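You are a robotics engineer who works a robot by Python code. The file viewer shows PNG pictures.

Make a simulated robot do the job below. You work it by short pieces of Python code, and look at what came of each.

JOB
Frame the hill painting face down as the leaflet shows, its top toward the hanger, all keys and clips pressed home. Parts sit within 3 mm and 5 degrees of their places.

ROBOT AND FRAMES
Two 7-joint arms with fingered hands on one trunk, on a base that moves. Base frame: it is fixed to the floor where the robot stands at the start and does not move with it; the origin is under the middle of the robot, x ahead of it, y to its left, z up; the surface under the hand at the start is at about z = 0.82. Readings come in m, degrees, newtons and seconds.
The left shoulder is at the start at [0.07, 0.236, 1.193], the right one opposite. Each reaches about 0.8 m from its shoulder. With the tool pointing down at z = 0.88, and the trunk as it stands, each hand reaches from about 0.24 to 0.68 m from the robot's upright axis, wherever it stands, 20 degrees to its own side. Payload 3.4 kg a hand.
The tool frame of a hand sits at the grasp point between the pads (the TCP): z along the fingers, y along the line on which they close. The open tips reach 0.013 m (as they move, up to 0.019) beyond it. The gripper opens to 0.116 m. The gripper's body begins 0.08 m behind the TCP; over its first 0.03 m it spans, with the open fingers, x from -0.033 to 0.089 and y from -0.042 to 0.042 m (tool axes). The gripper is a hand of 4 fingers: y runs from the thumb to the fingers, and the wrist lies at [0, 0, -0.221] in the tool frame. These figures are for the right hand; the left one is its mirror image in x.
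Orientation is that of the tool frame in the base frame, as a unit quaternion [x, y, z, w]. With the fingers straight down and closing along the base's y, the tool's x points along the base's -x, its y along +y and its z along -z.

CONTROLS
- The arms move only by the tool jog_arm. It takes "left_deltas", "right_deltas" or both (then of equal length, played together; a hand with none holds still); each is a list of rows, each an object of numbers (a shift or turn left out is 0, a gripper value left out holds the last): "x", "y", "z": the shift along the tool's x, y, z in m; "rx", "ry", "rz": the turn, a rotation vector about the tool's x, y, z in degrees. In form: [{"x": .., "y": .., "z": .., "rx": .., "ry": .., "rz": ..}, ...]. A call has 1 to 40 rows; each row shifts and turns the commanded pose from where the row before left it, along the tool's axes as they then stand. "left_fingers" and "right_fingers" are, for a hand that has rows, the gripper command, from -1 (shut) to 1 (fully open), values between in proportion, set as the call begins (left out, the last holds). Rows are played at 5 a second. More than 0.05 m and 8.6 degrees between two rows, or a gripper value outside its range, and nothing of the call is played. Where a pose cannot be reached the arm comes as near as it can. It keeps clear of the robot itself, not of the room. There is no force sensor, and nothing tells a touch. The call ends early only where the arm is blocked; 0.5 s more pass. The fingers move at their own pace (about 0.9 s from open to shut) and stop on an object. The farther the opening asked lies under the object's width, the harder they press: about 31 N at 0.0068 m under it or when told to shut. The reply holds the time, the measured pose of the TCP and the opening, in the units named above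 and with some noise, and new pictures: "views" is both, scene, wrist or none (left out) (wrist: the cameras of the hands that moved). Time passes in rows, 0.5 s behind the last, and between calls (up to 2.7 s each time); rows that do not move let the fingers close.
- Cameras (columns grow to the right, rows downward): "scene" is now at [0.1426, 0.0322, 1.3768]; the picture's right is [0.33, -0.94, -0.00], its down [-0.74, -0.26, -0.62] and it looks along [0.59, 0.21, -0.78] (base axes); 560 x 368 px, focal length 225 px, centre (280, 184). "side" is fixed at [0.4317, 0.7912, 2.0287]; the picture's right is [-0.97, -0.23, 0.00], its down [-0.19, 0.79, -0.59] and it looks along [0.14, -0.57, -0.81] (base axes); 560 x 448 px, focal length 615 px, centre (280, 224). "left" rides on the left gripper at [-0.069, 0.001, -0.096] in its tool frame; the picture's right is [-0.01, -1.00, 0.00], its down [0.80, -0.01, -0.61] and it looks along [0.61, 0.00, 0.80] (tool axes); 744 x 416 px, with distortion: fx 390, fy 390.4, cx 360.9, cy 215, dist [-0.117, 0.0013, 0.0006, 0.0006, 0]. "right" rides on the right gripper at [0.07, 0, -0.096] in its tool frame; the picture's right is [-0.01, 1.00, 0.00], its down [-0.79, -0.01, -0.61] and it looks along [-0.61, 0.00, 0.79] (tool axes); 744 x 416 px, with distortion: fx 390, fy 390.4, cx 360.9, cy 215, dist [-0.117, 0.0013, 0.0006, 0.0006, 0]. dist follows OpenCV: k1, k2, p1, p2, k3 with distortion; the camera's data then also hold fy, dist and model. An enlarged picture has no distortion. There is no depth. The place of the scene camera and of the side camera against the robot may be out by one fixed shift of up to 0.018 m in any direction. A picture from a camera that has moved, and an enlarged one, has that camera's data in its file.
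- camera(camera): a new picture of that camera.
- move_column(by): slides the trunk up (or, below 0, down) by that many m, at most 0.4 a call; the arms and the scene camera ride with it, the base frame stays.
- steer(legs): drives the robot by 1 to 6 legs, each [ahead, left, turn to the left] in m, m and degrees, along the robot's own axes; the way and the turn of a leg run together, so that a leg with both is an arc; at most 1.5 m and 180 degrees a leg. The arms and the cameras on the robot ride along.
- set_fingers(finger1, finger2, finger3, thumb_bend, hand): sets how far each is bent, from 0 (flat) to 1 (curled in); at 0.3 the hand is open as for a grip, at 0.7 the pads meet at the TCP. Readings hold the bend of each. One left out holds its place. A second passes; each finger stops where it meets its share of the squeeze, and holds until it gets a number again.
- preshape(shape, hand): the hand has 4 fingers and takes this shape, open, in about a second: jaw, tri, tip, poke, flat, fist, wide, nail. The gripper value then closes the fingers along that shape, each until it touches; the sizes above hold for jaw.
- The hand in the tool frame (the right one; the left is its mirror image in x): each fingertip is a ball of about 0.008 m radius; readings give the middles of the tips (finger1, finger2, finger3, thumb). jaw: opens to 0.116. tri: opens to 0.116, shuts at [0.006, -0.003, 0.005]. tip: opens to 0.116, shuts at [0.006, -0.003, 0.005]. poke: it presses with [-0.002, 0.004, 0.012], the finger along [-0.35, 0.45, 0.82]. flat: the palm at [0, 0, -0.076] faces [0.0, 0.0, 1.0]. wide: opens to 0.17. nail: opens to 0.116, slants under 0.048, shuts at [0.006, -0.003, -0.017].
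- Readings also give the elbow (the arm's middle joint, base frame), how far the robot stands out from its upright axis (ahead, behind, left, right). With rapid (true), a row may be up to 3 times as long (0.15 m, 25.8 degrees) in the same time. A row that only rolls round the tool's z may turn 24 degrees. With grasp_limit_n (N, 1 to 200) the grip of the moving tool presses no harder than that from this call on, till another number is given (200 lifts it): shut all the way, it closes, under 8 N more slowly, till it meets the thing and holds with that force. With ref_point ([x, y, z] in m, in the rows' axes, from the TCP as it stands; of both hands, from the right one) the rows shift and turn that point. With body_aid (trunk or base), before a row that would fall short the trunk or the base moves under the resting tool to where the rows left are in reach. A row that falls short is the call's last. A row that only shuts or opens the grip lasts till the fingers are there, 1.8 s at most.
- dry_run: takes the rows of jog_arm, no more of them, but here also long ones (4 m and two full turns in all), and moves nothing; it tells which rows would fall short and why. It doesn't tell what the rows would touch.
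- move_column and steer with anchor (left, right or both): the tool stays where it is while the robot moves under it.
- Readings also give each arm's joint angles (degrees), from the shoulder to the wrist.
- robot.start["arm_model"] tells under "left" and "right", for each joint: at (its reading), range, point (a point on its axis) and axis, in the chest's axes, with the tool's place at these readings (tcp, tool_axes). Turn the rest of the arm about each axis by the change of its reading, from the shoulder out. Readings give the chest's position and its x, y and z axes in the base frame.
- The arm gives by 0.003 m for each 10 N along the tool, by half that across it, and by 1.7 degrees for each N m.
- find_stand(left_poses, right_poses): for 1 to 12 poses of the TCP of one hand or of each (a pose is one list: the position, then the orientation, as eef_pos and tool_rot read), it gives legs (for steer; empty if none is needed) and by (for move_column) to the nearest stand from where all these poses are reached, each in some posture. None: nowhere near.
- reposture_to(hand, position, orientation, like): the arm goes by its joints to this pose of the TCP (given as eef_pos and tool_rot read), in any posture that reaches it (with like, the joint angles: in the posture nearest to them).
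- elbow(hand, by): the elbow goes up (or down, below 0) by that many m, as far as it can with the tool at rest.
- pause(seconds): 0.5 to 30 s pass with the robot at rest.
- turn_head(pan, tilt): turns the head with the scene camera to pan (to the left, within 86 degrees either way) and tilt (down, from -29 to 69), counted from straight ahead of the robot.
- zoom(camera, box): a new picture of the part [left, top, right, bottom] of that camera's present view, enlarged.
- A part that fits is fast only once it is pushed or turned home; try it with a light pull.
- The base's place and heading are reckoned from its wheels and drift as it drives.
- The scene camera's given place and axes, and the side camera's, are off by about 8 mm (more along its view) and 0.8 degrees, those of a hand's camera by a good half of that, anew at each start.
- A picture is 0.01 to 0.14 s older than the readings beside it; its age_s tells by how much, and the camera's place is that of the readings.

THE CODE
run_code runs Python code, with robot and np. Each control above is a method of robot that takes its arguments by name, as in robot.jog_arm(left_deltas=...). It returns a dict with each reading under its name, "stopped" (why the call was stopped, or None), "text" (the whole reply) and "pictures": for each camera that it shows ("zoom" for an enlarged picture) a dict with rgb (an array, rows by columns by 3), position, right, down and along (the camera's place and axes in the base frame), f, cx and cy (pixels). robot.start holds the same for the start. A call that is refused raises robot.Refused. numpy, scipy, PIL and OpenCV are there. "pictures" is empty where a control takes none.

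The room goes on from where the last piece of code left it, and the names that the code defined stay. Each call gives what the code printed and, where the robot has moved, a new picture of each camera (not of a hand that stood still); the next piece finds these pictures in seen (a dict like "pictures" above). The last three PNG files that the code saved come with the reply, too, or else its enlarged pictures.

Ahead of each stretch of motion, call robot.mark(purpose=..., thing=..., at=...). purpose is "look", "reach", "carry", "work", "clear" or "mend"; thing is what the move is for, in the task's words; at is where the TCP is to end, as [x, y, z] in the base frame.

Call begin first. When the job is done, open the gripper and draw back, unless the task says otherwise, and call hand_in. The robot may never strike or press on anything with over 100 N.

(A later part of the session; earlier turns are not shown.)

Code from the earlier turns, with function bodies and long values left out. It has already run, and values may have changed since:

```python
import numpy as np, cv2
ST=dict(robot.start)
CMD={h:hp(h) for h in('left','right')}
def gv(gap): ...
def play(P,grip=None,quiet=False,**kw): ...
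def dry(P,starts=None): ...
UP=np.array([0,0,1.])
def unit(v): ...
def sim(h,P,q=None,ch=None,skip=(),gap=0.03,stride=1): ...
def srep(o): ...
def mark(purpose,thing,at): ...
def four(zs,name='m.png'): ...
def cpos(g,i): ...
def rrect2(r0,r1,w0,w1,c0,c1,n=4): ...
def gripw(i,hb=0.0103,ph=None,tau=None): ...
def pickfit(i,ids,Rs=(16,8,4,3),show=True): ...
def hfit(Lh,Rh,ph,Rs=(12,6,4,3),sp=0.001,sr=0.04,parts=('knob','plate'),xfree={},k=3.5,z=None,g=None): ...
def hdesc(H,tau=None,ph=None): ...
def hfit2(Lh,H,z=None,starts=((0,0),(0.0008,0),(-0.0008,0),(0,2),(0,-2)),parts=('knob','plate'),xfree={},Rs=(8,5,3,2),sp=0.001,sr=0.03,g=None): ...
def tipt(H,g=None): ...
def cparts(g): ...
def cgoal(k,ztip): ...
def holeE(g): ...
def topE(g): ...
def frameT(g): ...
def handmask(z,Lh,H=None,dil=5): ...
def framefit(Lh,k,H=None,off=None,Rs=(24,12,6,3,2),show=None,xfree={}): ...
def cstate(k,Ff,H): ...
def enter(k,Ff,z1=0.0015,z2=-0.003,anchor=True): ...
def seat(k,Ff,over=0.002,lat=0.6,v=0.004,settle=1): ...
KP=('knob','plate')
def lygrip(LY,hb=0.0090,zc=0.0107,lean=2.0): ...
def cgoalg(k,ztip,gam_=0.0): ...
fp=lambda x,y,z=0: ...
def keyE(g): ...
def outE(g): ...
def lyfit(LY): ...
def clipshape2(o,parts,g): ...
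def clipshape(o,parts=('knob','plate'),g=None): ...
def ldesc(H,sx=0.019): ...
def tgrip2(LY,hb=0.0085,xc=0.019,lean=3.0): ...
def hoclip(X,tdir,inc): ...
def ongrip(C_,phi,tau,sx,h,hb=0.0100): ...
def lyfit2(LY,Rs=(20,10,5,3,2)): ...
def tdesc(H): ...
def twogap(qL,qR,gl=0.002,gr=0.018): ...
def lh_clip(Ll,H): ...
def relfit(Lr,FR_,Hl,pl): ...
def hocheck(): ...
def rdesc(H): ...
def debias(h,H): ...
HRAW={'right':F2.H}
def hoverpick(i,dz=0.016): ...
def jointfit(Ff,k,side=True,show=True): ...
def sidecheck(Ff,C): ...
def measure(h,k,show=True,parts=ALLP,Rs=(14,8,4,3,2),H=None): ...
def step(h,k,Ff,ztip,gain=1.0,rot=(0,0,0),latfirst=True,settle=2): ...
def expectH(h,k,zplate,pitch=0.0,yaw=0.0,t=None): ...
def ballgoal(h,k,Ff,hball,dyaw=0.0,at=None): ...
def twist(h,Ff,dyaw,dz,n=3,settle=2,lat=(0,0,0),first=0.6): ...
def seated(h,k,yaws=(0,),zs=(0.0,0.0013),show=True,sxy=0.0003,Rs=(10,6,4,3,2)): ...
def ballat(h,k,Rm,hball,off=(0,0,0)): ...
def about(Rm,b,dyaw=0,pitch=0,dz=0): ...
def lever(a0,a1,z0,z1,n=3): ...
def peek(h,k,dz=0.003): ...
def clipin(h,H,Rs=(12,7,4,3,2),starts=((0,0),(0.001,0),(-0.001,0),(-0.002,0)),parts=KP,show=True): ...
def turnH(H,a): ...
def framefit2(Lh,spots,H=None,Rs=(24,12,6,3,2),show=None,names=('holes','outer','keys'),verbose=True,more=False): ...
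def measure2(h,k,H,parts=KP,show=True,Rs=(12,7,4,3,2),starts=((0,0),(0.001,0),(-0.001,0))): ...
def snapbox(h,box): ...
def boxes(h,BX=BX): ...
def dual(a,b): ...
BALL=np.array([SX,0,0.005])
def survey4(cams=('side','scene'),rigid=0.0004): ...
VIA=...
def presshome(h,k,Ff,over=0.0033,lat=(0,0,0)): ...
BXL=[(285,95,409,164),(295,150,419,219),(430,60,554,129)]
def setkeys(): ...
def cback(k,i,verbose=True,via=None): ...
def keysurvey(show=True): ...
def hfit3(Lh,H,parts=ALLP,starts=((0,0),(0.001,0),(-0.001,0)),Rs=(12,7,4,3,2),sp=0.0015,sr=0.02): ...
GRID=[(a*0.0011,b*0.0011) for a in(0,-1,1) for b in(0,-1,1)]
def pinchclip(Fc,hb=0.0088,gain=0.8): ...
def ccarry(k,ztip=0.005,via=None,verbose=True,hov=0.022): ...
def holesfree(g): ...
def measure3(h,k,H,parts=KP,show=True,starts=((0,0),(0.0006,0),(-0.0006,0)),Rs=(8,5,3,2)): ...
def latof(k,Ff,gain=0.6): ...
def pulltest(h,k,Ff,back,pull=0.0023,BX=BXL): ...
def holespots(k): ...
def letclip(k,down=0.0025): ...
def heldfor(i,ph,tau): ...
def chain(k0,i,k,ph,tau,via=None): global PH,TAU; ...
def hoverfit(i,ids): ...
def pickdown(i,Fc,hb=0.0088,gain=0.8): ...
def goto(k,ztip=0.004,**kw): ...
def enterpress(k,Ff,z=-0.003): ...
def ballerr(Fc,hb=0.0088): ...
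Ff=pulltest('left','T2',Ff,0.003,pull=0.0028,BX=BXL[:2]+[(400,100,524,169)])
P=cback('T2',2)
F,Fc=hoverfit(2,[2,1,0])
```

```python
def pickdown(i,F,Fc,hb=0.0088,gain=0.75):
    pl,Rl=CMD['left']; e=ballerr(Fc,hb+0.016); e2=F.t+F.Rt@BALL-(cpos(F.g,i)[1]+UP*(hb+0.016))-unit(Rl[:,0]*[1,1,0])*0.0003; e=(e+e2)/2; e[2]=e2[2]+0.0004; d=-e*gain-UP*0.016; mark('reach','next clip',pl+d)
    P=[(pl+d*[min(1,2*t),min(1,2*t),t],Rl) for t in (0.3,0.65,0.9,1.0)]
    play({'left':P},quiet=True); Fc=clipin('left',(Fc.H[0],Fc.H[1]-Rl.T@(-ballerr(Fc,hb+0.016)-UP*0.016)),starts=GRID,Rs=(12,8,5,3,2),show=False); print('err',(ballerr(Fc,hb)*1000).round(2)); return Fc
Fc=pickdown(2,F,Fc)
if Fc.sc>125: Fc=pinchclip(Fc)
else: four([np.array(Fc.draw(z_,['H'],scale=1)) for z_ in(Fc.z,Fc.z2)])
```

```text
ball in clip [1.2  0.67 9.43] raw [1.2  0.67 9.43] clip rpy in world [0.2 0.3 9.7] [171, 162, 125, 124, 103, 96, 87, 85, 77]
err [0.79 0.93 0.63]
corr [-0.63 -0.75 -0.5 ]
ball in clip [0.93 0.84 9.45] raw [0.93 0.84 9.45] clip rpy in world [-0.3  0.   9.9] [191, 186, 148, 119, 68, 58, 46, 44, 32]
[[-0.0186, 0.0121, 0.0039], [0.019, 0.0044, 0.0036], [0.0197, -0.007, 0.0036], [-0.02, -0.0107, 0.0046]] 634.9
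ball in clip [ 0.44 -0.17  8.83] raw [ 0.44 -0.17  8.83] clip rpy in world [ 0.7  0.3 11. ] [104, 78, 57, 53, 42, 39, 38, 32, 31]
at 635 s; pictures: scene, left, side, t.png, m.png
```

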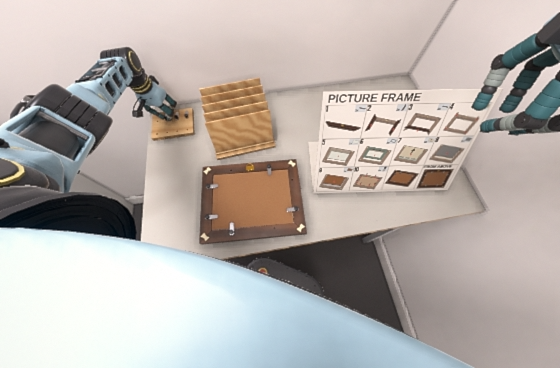

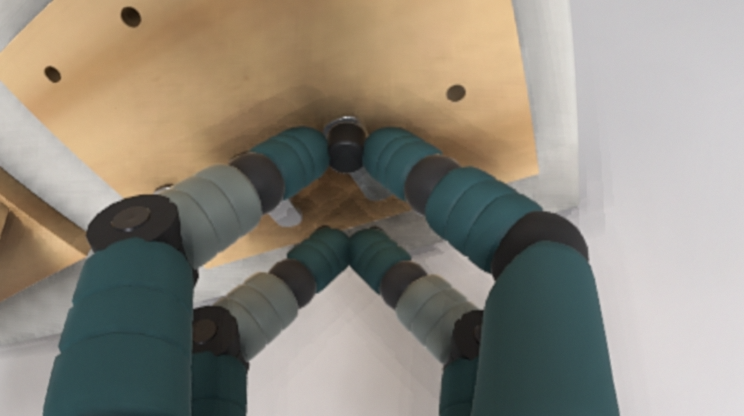

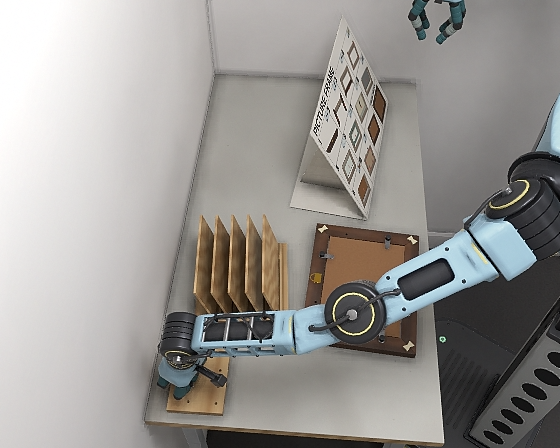

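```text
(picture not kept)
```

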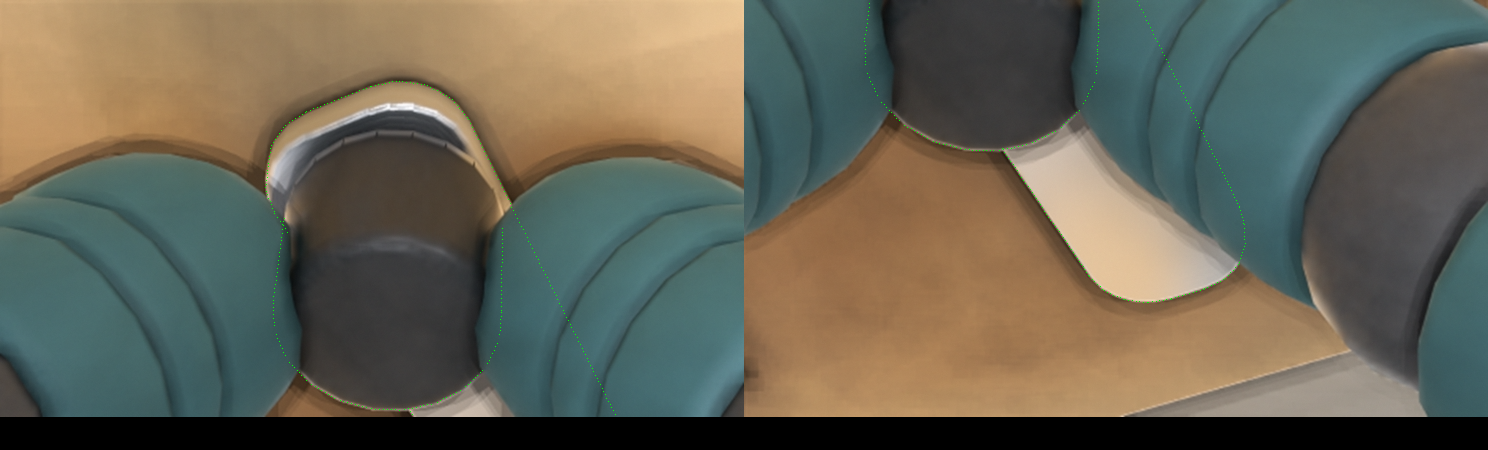

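```python
P=ccarry('T1',0.005); o=sim('left',P,gap=0.008); print(o['dP'] if not np.isscalar(o['dP']) else o['dP'])
Px=P+[(P[-1][0]-UP*0.017+np.array([0.003,0,0]),P[-1][1])]; print(srep(sim('left',Px,gap=0.018)),dry({'left':Px}))
print(np.array([p for p,_ in P]).round(3)[::2])
```

```text
T1 26 ({'e': 0.0, 'lim': 9.953, 'dP': 0.03, 'dGl': 0.061, 'dM': 0.078, 'dFi': 0.076, 'wall': 0.019, 'table': 0.056}, [1.0, 37.0, -18.0, 106.0, 39.0, -102.0, 116.0]) every row is in reach lowest tip off the ends 0.858
0.029846955878642528
({'e': 0.0, 'lim': 9.953, 'dP': 0.021, 'dGl': 0.054, 'dBk': 0.078, 'dM': 0.076, 'dFi': 0.075, 'wall': 0.018, 'table': 0.052}, [2.0, 36.0, -20.0, 103.0, 38.0, -99.0, 115.0]) every row is in reach
[[0.737 0.369 0.857]
 [0.736 0.369 0.877]
 [0.693 0.359 0.889]
 [0.637 0.347 0.9  ]
 [0.582 0.334 0.911]
 [0.544 0.313 0.914]
 [0.517 0.287 0.913]
 [0.491 0.261 0.912]
 [0.465 0.235 0.911]
 [0.454 0.209 0.908]
 [0.468 0.183 0.903]
 [0.486 0.157 0.897]
 [0.499 0.138 0.88 ]]
at 635 s; pictures: scene, side
```

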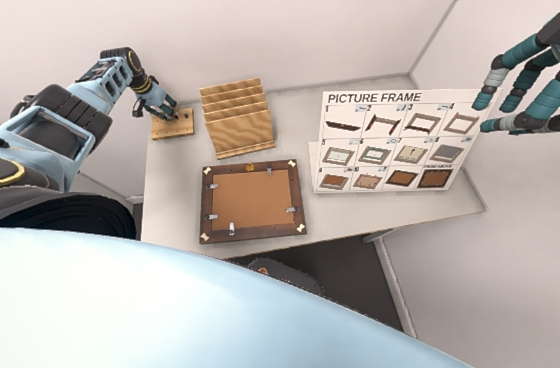

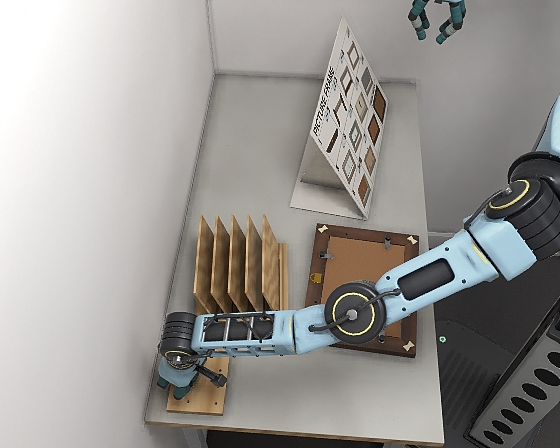

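```python
CMD['left']=(CMD['left'][0]-np.array([0.0018,0.0005,-0.0007]),CMD['left'][1])
Ff=goto('T1',0.0045); print(ST['left_joint angles'])
```

```text
T1 26 ({'e': 0.0, 'lim': 10.348, 'dP': 0.03, 'dGl': 0.061, 'dM': 0.078, 'dFi': 0.076, 'wall': 0.021, 'table': 0.057}, [1.0, 38.0, -19.0, 106.0, 40.0, -102.0, 117.0]) every row is in reach lowest tip off the ends 0.8586
[[-0.0186, 0.0108, 0.0035], [0.019, 0.0044, 0.0036], [0.0187, -0.0058, 0.004], [-0.0192, -0.0121, 0.0037]] 641.2 None
left true-cmd [1.49 0.58 1.06] [ 0.08  0.14 -0.12] true-read [-4.73 -1.57  0.32] [-0.07  0.08 -0.1 ]  sc [302, 302, 302, 301, 301, 301, 301, 301, 301, 301]
  tip (in,side,up) [-1.43 -0.31  5.35] plate [-1.28 -0.1  14.41] rpy [-1.33  0.95  0.37] | ball in clip [ 0.07 -0.71  8.99] fit [102, 102, 102, 102, 101, 47, 46, 25, 23]
[1.0, 34.2, -15.9, 105.0, 36.3, -103.7, 113.8]
at 641 s; pictures: scene, left, side, t.png, m.png
```

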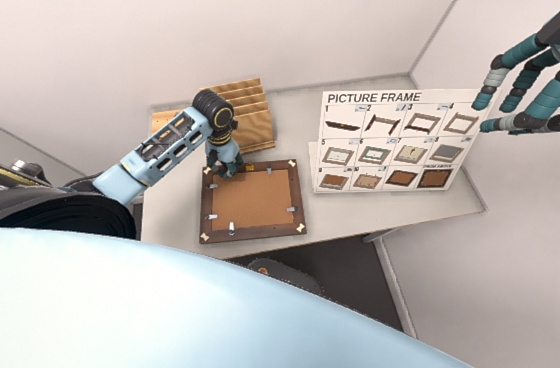

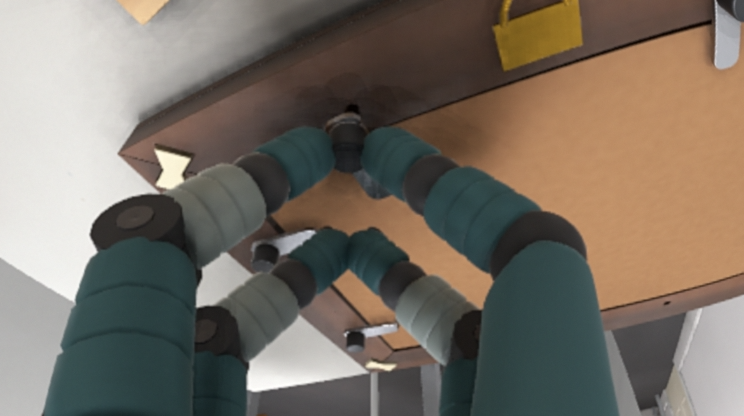

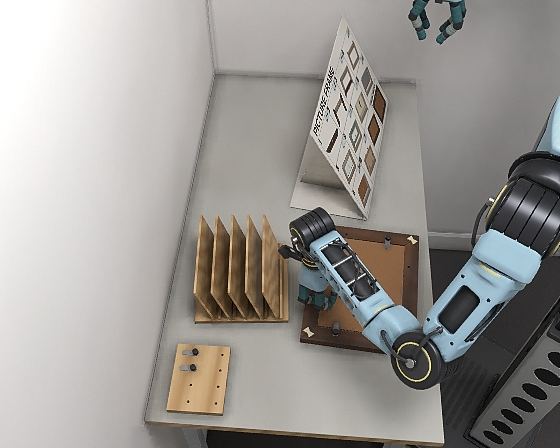

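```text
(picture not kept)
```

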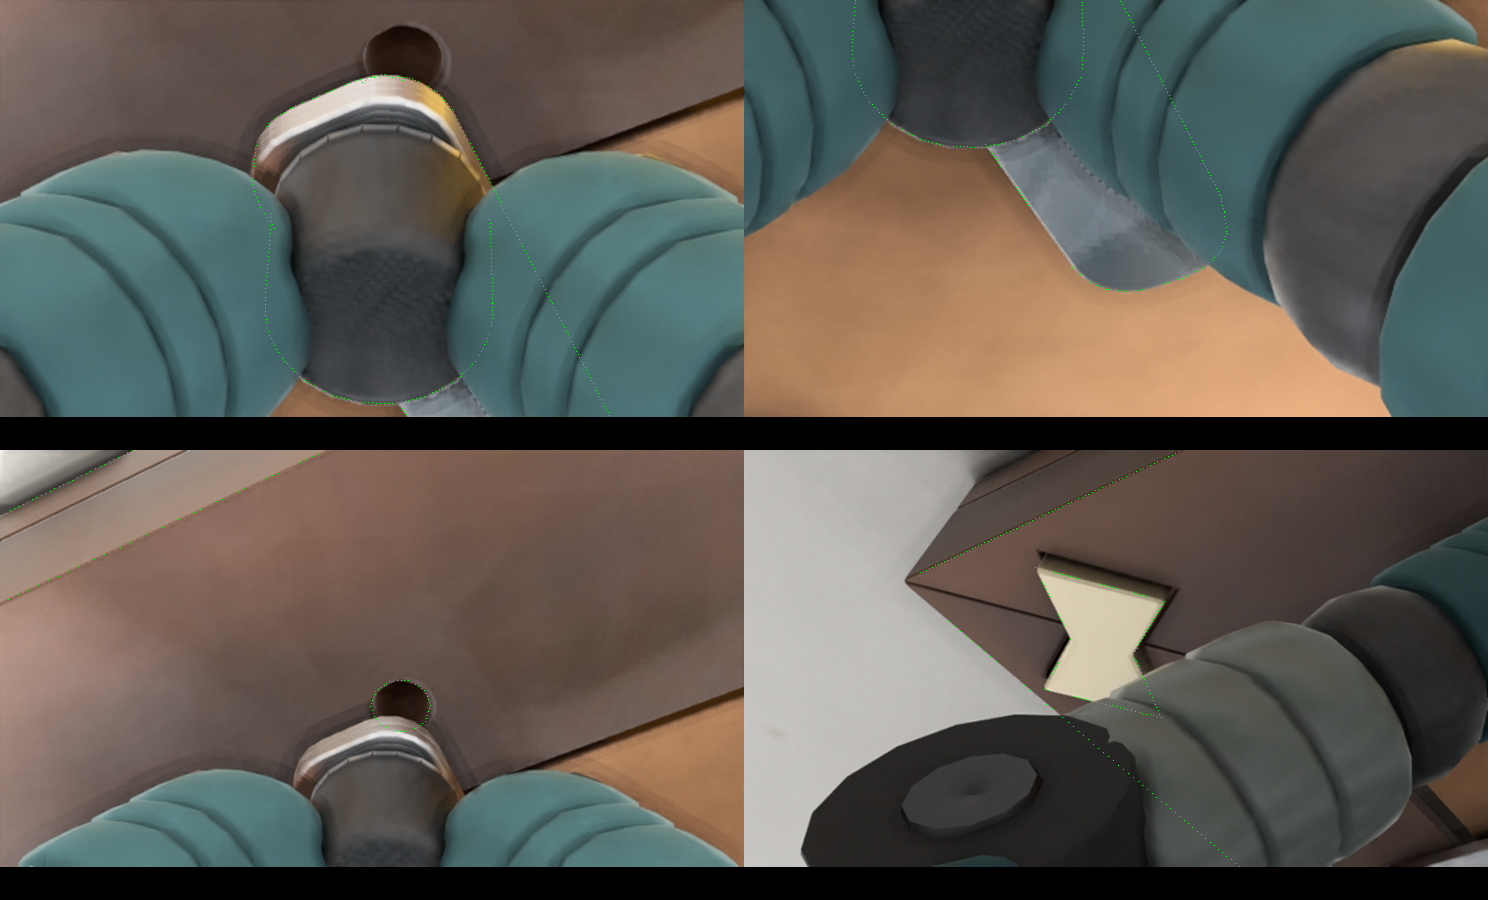

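```python
step('left','T1',Ff,0.0008,gain=0.8,rot=(0.5,0,1),settle=0)
Ff=measure3('left','T1',HRAW['left'],parts=KP)
```

```text
step [-1.12 -0.34  0.  ] -4.55 [[-0.0186, 0.0108, 0.0035], [0.019, 0.0044, 0.0036], [0.0187, -0.0058, 0.004], [-0.0192, -0.0121, 0.0037]] 642.3
left true-cmd [0.9  0.25 0.92] [0.26 0.27 0.23] true-read [-3.18 -0.19  0.54] [-0.08  0.17 -0.03]  sc [293, 293, 293, 293, 293, 293, 293, 293, 293, 292]
  tip (in,side,up) [ 0.32 -0.08  0.64] plate [0.44 0.14 9.7 ] rpy [-1.39  0.79  0.51] | ball in clip [ 0.09 -0.77  8.95] fit [100, 100, 97]
at 642 s; pictures: scene, left, side, t.png, m.png
```

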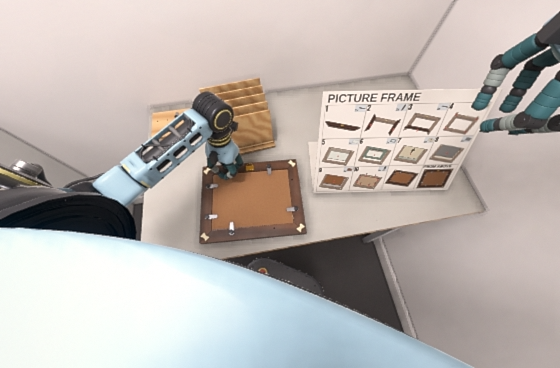

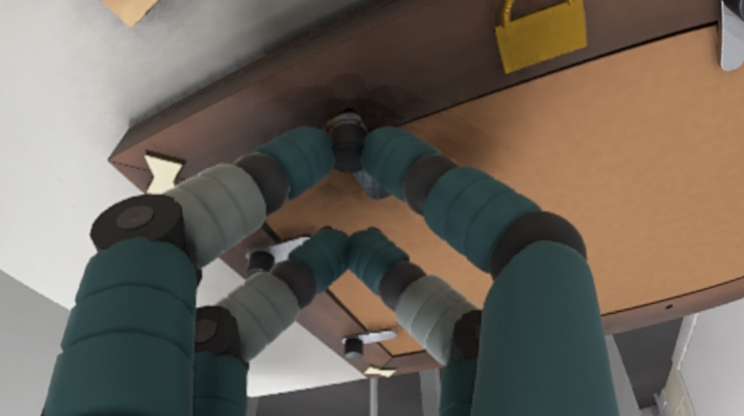

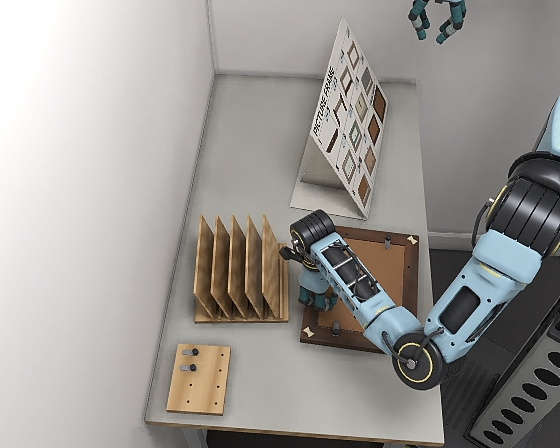

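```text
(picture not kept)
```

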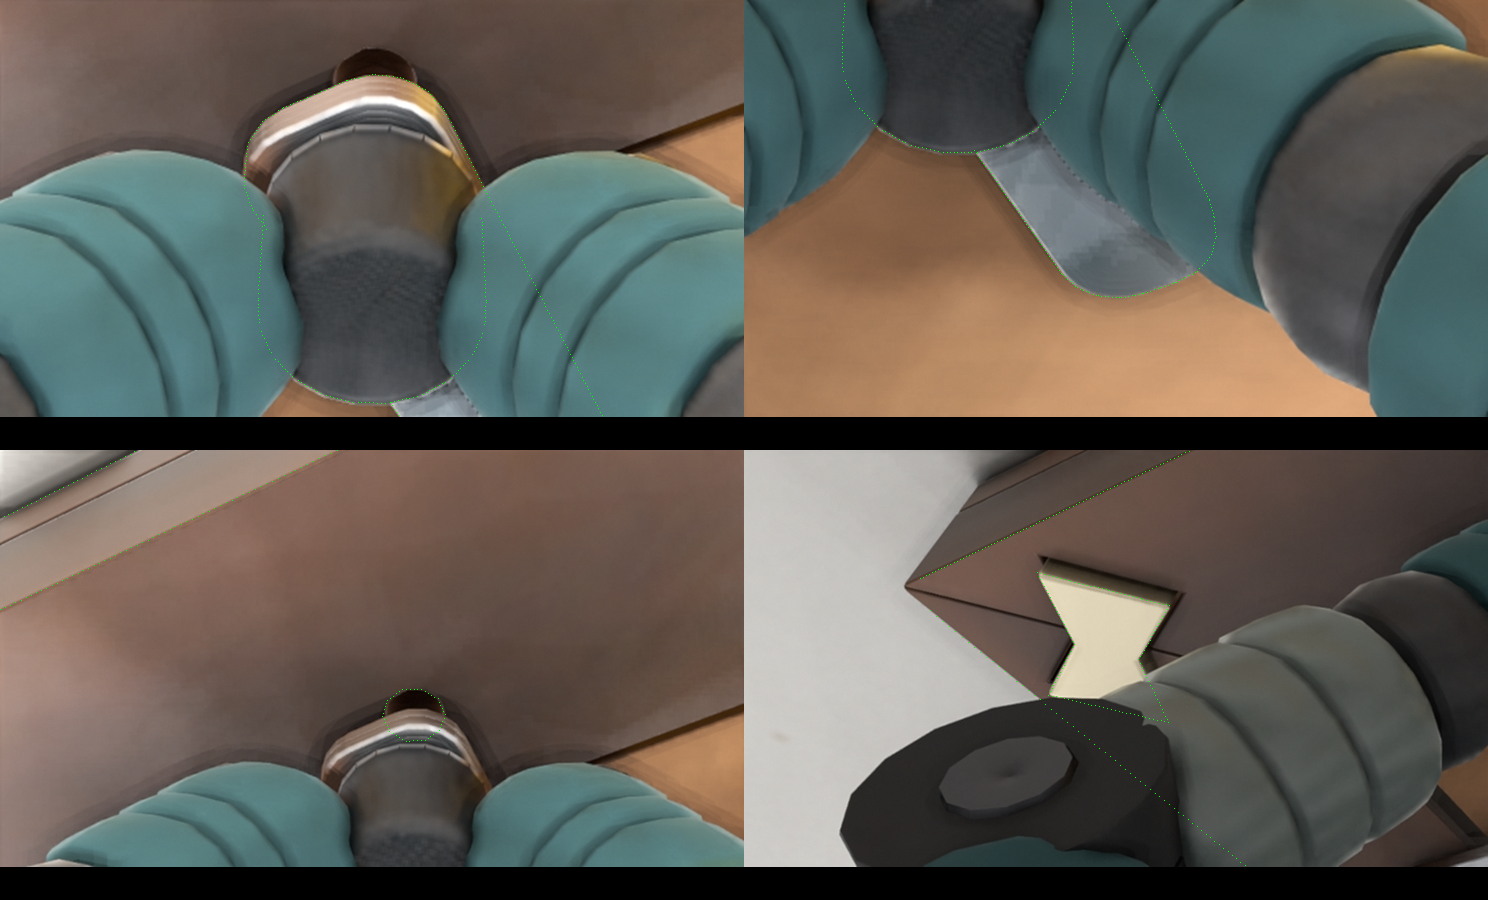

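```python
Ff=enterpress('T1',Ff,z=-0.0026)
```

```text
step [ 0.26 -0.05  0.  ] -3.24 [[-0.0186, 0.0108, 0.0035], [0.019, 0.0044, 0.0036], [0.0187, -0.0058, 0.004], [-0.0192, -0.0121, 0.0037]] 643.4
left true-cmd [ 1.15 -0.54  2.6 ] [0.25 0.23 0.25] true-read [-2.75  0.08  0.19] [-0.09  0.14 -0.02]  sc [271, 270, 270, 270, 270, 270, 270, 270, 270, 179]
  tip (in,side,up) [-0.01  0.56 -0.87] plate [0.06 0.88 8.19] rpy [-2.03  0.47  0.57] | ball in clip [ 0.08 -0.74  8.91] fit [106, 106, 104]
not pressed
at 643 s; pictures: scene, side, t.png, m.png
```

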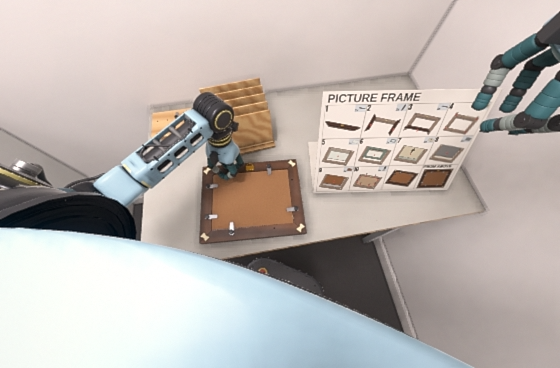

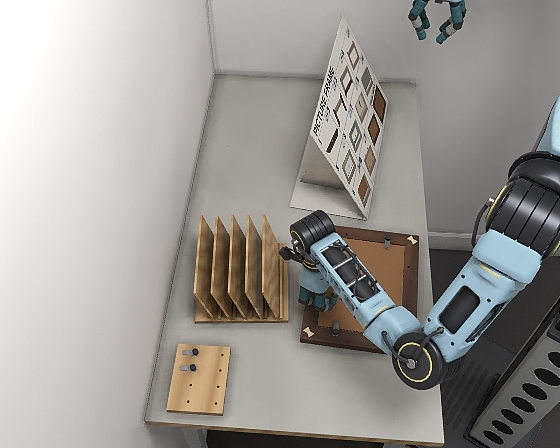

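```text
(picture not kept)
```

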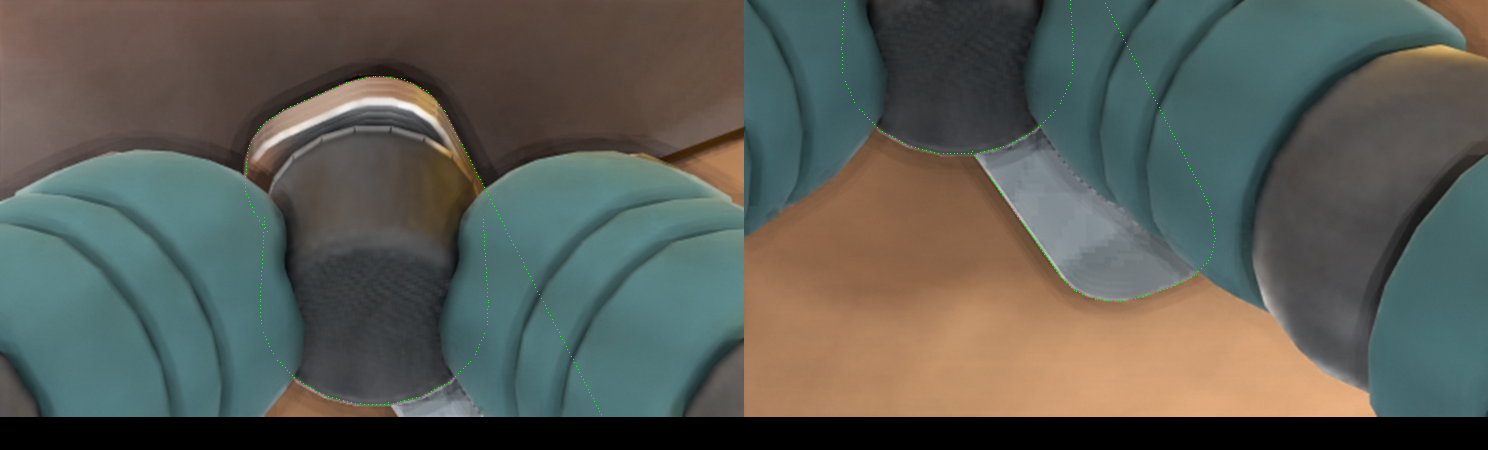

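```python
Ff.tip[1]+=0.15
Ff=enterpress('T1',Ff,z=-0.0026)
```

```text
step [-0.06  0.56  0.  ] -1.73 [[-0.0186, 0.0108, 0.0035], [0.019, 0.0044, 0.0036], [0.0187, -0.0058, 0.004], [-0.0192, -0.0121, 0.0037]] 643.8
left true-cmd [ 0.7  -1.25  2.36] [0.27 0.23 0.24] true-read [-3.46 -0.37  0.71] [-0.07  0.14 -0.03]  sc [268, 268, 268, 268, 268, 268, 268, 268, 268, 267]
  tip (in,side,up) [ 0.44  0.52 -2.92] plate [0.56 0.89 6.14] rpy [-2.3   0.81  0.6 ] | ball in clip [ 0.05 -0.69  8.98] fit [105, 105, 94]
pressed [[-0.0186, 0.0108, 0.0035], [0.019, 0.0044, 0.0036], [0.0187, -0.0058, 0.004], [-0.0194, -0.0116, 0.0039]] 645.0 give [-0.7  0.1  2.9]
left true-cmd [ 0.47 -1.06  5.11] [ 0.09 -0.07  0.24] true-read [-3.04 -0.24  0.52] [0.39 0.06 0.15]  sc [260, 259, 259, 259, 259, 259, 258, 188, 131, 68]
  tip (in,side,up) [ 0.11 -0.05 -8.9 ] plate [0.15 0.1  0.16] rpy [-0.95  0.23  0.89] | ball in clip [ 0.43 -0.29  8.4 ] fit [100, 99, 57, 57, 52, 48, 32, 25, 22]
at 645 s; pictures: scene, left, side, t.png, m.png
```

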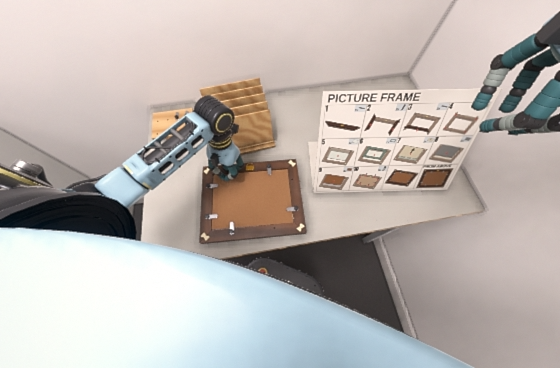

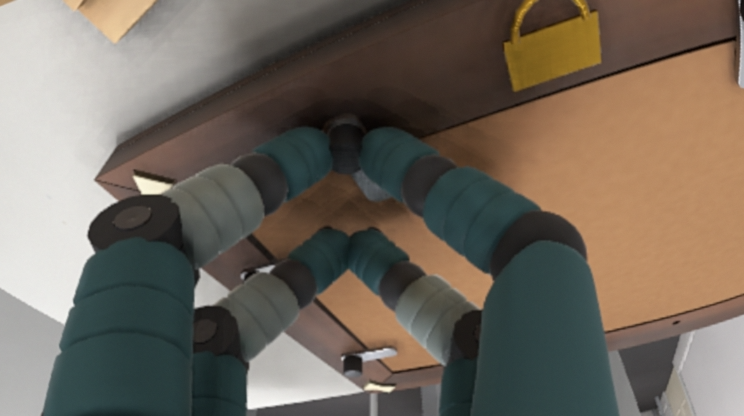

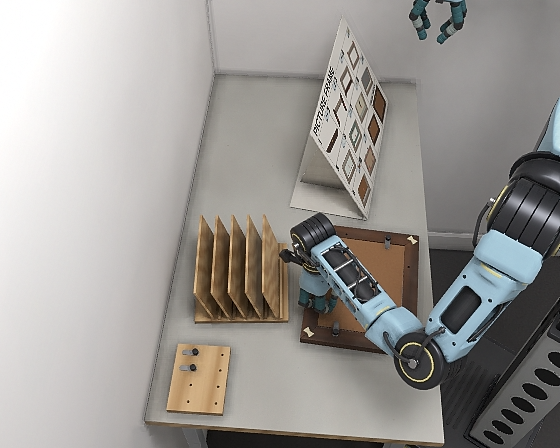

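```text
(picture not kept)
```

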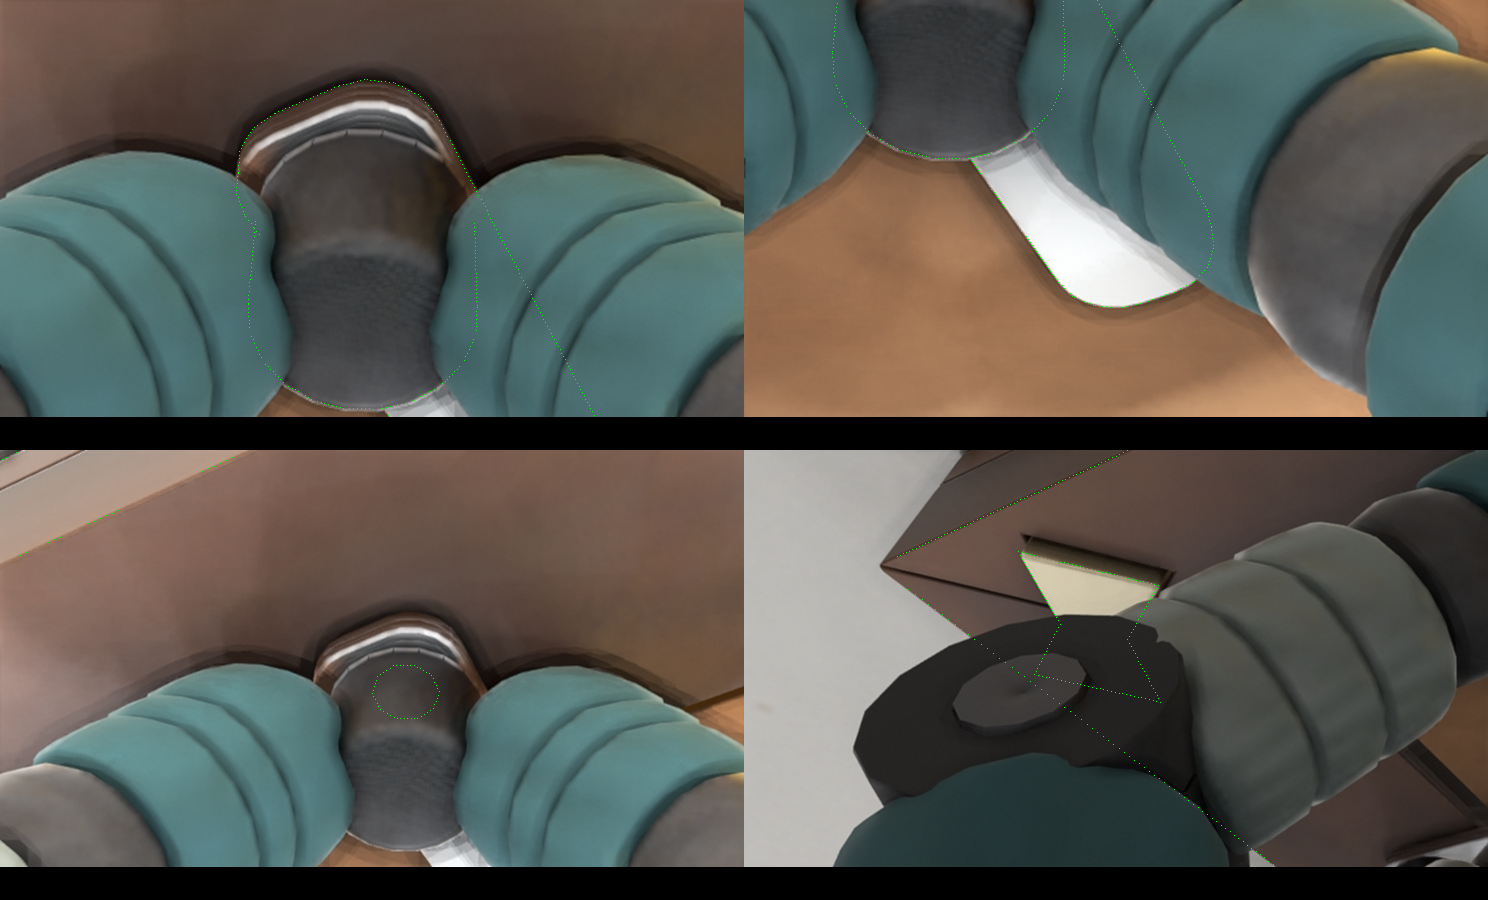

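```python
Ff=pulltest('left','T1',Ff,0.0032,pull=0.0027,BX=BXL[:2]+[(400,85,524,154)])
```

```text
pulled [[-0.0186, 0.0108, 0.0035], [0.019, 0.0044, 0.0036], [0.0187, -0.0058, 0.004], [-0.0194, -0.0116, 0.0039]] 645.8
left true-cmd [ 0.69 -0.79 -0.22] [-0.25  0.15 -0.07] true-read [-4.72 -0.04  0.49] [-0.09  0.08  0.08]  sc [246, 246, 246, 245, 245, 245, 245, 245, 245, 166]
  tip (in,side,up) [-0.27  0.09 -8.38] plate [-0.19  0.14  0.68] rpy [-0.3   0.49  0.65] | ball in clip [ 0.57 -0.35  8.43] fit [108, 81, 77, 68, 65, 64, 64, 58, 54]
plate rose by 0.52 hand rose by 0.57 of 5.9
at 646 s; pictures: scene, side, t.png, m.png
```

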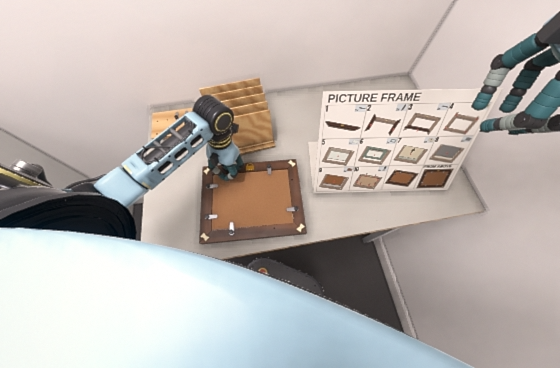

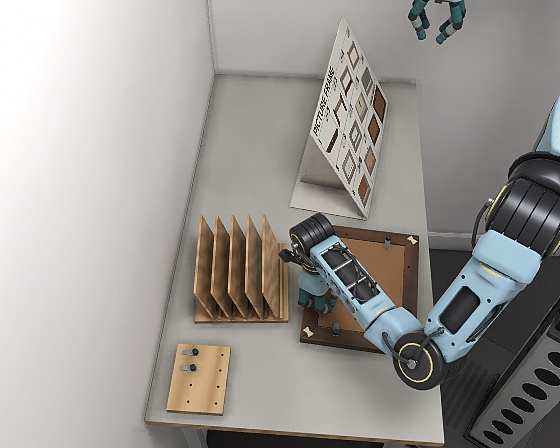

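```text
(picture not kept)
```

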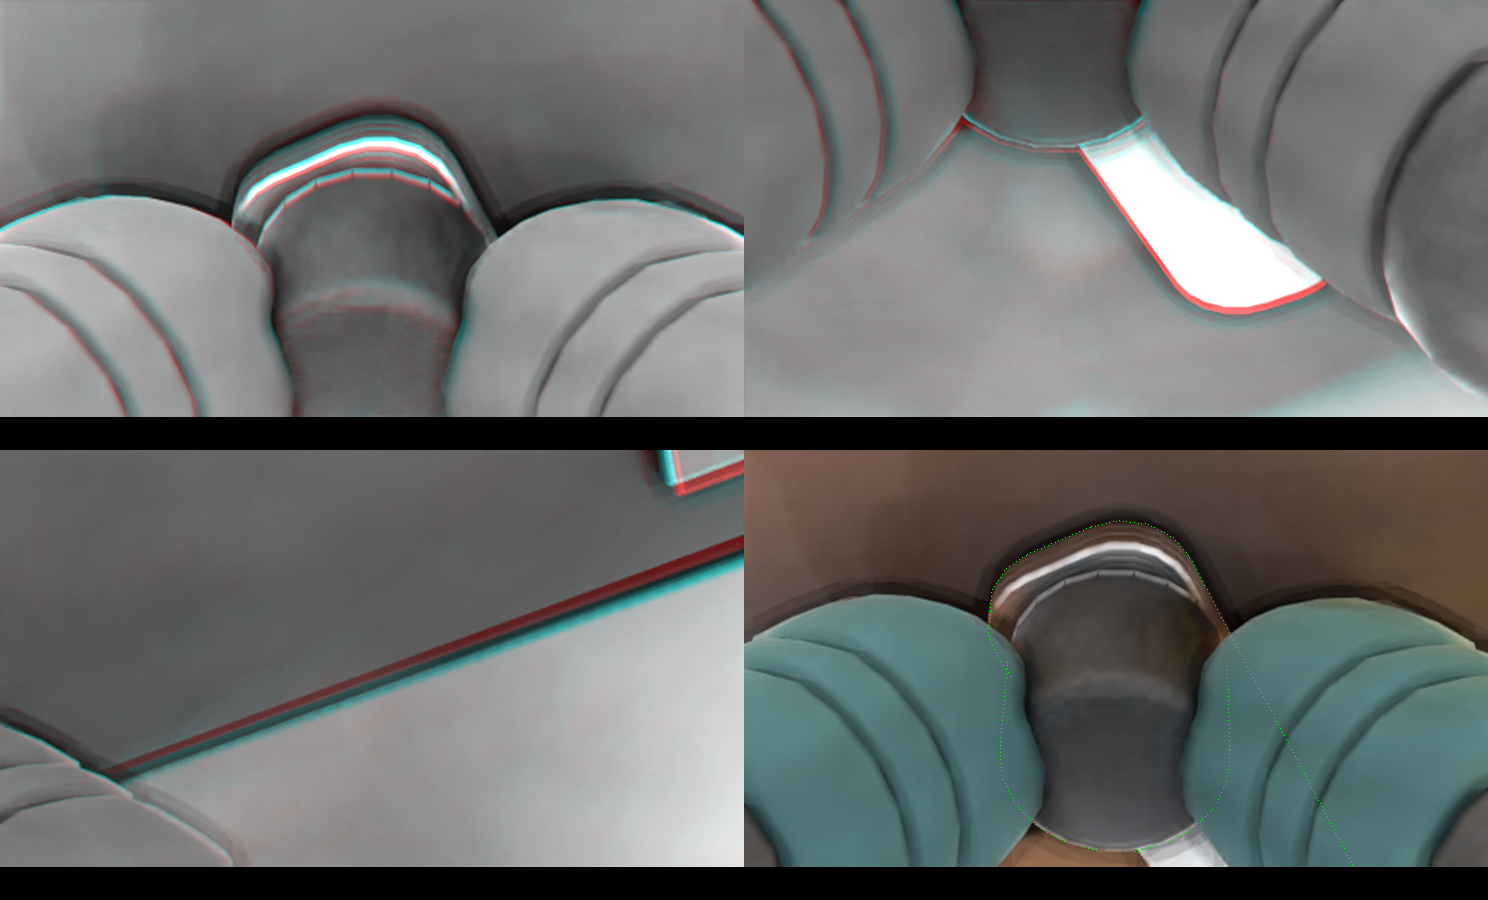

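```python
Fs=letclip('T1',down=0.0024); LEFT=[0,1]
VIA['C1']=[((0.55,0.31,0.915),0.3),((0.47,0.13,0.915),0.7)]
for ph,tau in ((-20,9),(-25,9),(-28,9),(-12,9),(-25,8)): chain('T1',1,'C1',ph,tau)
```

```text
[[-0.0187, 0.0173, 0.0044], [0.0189, 0.0158, 0.0041], [0.0187, -0.0162, 0.0043], [-0.0196, -0.0159, 0.0038]] 648.2
left true-cmd [ 0.12 -0.68  0.55] [-0.28  0.09 -0.2 ] true-read [-3.8  -0.06 -0.04] [-0.09  0.13 -0.05]  sc [275, 274, 274, 274]
   plate [0.05 0.19 0.32] rpy [0.59 0.31 0.8 ] 147
   plate [0.05 0.08 0.31] rpy [-0.    0.36 -0.9 ] 120
   plate [-0.01  0.15  0.55] rpy [-0.22 -0.33 -0.7 ] 117
   ball over hole [ 1.02 -0.27 21.5 ]
1 C1 -20 9 24 17 ({'e': 0.171, 'lim': 0.0, 'dP': 0.034, 'dGl': 0.056, 'dBk': 0.054, 'dM': 0.056, 'dFi': 0.062, 'wall': 0.019, 'table': 0.077}, [-66.0, 147.0, 11.0, 114.0, 164.0, -2.0, -3.0]) every row is in reach
1 C1 -25 9 24 17 ({'e': 0.171, 'lim': 0.0, 'dP': 0.034, 'dGl': 0.054, 'dBk': 0.054, 'dM': 0.055, 'dFi': 0.063, 'wall': 0.018, 'table': 0.077}, [-66.0, 147.0, 11.0, 114.0, 164.0, -2.0, -7.0]) every row is in reach
1 C1 -28 9 25 17 ({'e': 0.171, 'lim': 0.0, 'dP': 0.034, 'dGl': 0.053, 'dBk': 0.054, 'dM': 0.054, 'dFi': 0.064, 'wall': 0.01, 'table': 0.077}, [-66.0, 147.0, 11.0, 115.0, 164.0, -1.0, -11.0]) every row is in reach
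1 C1 -12 9 23 17 ({'e': 0.0, 'lim': 5.209, 'leaf': 0.017, 'dP': 0.034, 'dGl': 0.056, 'dBk': 0.056, 'dM': 0.051, 'dFi': 0.047, 'wall': 0.021, 'table': 0.052}, [19.0, 13.0, -43.0, 89.0, 17.0, -103.0, 56.0]) every row is in reach
1 C1 -25 8 24 17 ({'e': 0.167, 'lim': 0.0, 'dP': 0.034, 'dGl': 0.054, 'dBk': 0.053, 'dM': 0.057, 'dFi': 0.063, 'wall': 0.012, 'table': 0.077}, [-66.0, 147.0, 11.0, 114.0, 164.0, -2.0, -8.0]) every row is in reach
at 648 s; pictures: scene, left, side, t.png, m.png
```

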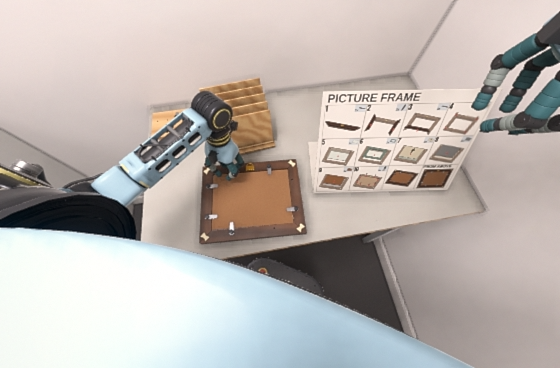

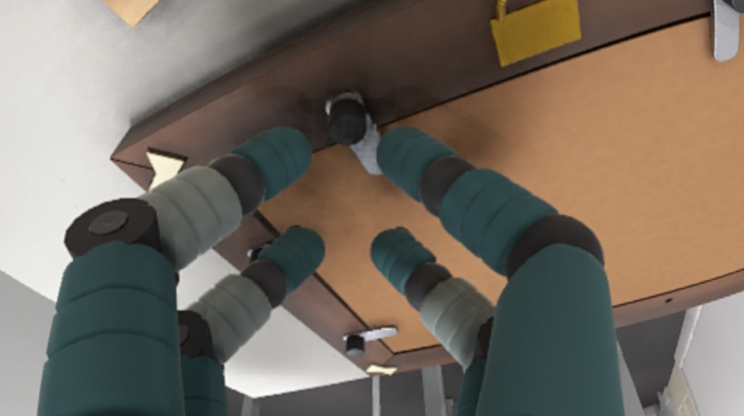

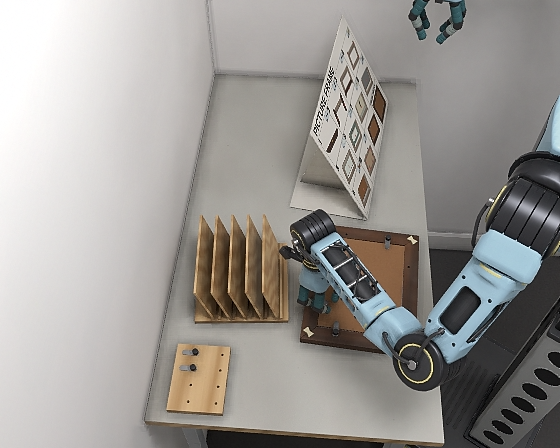

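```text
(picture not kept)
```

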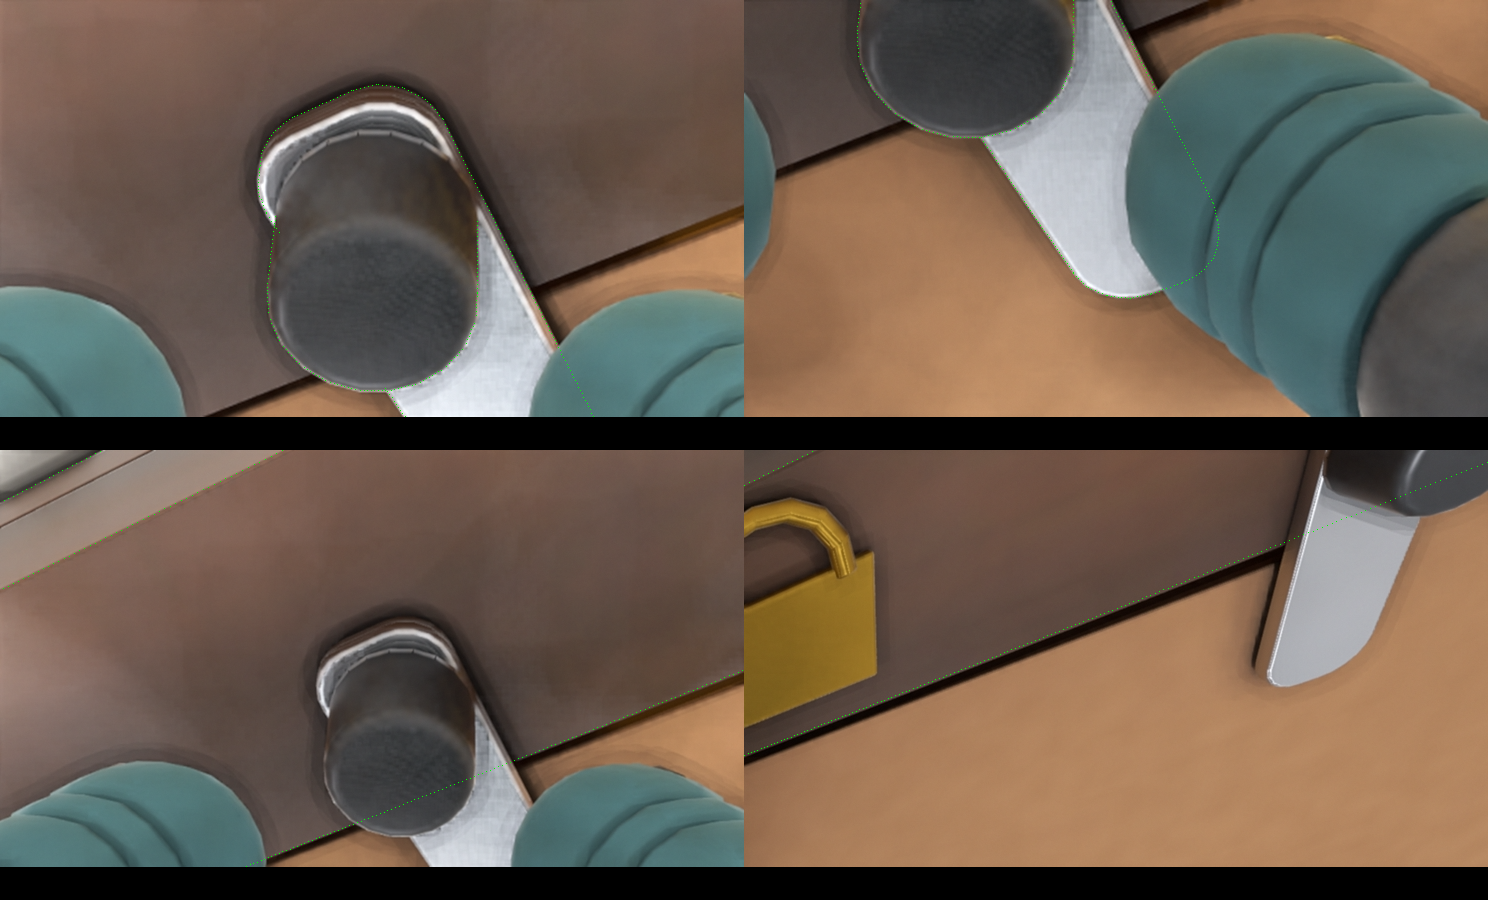

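```python
PH,TAU=-25,9.5
P=cback('T1',1); o=sim('left',P,gap=0.018); print(ST['left_joint angles'])
for (p_,R_),q in zip(P,o['Q']): print(p_.round(3),round(np.degrees(np.arctan2(R_[1,0],R_[0,0]))),np.round(q))
```

```text
T1 1 24 ({'e': 0.1, 'lim': 0.0, 'dP': 0.034, 'dGl': 0.062, 'dBk': 0.06, 'dM': 0.055, 'dFi': 0.063, 'wall': 0.017, 'table': 0.077}, [-66.0, 131.0, -4.0, 71.0, 147.0, -17.0, -99.0]) every row is in reach
[0.1, 34.2, -15.2, 105.3, 36.7, -102.9, 112.9]
[0.499 0.14  0.879] 159 [  -1.   35.  -15.  107.   37. -104.  114.]
[0.493 0.147 0.889] 155 [  -2.   37.  -14.  111.   39. -105.  111.]
[0.485 0.159 0.893] 147 [  -5.   40.  -14.  114.   40. -104.  105.]
[0.476 0.172 0.897] 138 [  -8.   44.  -13.  117.   41. -103.   99.]
[0.467 0.184 0.901] 130 [ -11.   48.  -12.  120.   43. -101.   93.]
[0.458 0.197 0.905] 122 [-16.  53. -11. 124.  44. -98.  87.]
[0.454 0.21  0.908] 114 [-20.  57.  -9. 126.  45. -95.  80.]
[0.457 0.223 0.91 ] 105 [-24.  61.  -7. 127.  46. -92.  73.]
[0.466 0.236 0.911] 97 [-26.  65.  -4. 126.  48. -88.  64.]
[0.479 0.249 0.911] 89 [-29.  68.  -2. 125.  50. -84.  56.]
[0.492 0.262 0.912] 80 [-32.  72.   1. 123.  52. -80.  47.]
[0.505 0.275 0.913] 72 [-37.  75.   5. 121.  53. -76.  37.]
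[0.518 0.288 0.913] 64 [-42.  76.  11. 119.  55. -72.  27.]
[0.531 0.301 0.914] 55 [-46.  76.  15. 117.  56. -70.  15.]
[0.545 0.314 0.914] 47 [-48.  76.  19. 114.  57. -67.   4.]
[0.561 0.324 0.914] 39 [-48.  77.  19. 110.  60. -64.  -7.]
[0.584 0.33  0.911] 30 [-45.  84.  14. 105.  66. -57. -17.]
[0.612 0.331 0.907] 22 [-52. 101.   9.  98.  81. -42. -24.]
[0.641 0.332 0.902] 14 [-62. 108.  15.  89.  92. -36. -39.]
[0.67  0.333 0.897] 6 [-66. 124.   4.  80. 126. -25. -67.]
[0.699 0.334 0.892] -3 [-66. 128.   1.  75. 135. -22. -80.]
[0.727 0.334 0.888] -11 [-66. 132.  -3.  72. 147. -19. -93.]
[0.743 0.335 0.879] -15 [-66. 128.   1.  70. 135. -20. -89.]
[0.744 0.335 0.869] -15 [-66. 131.  -4.  71. 147. -17. -99.]
at 648 s; pictures: scene, side
```

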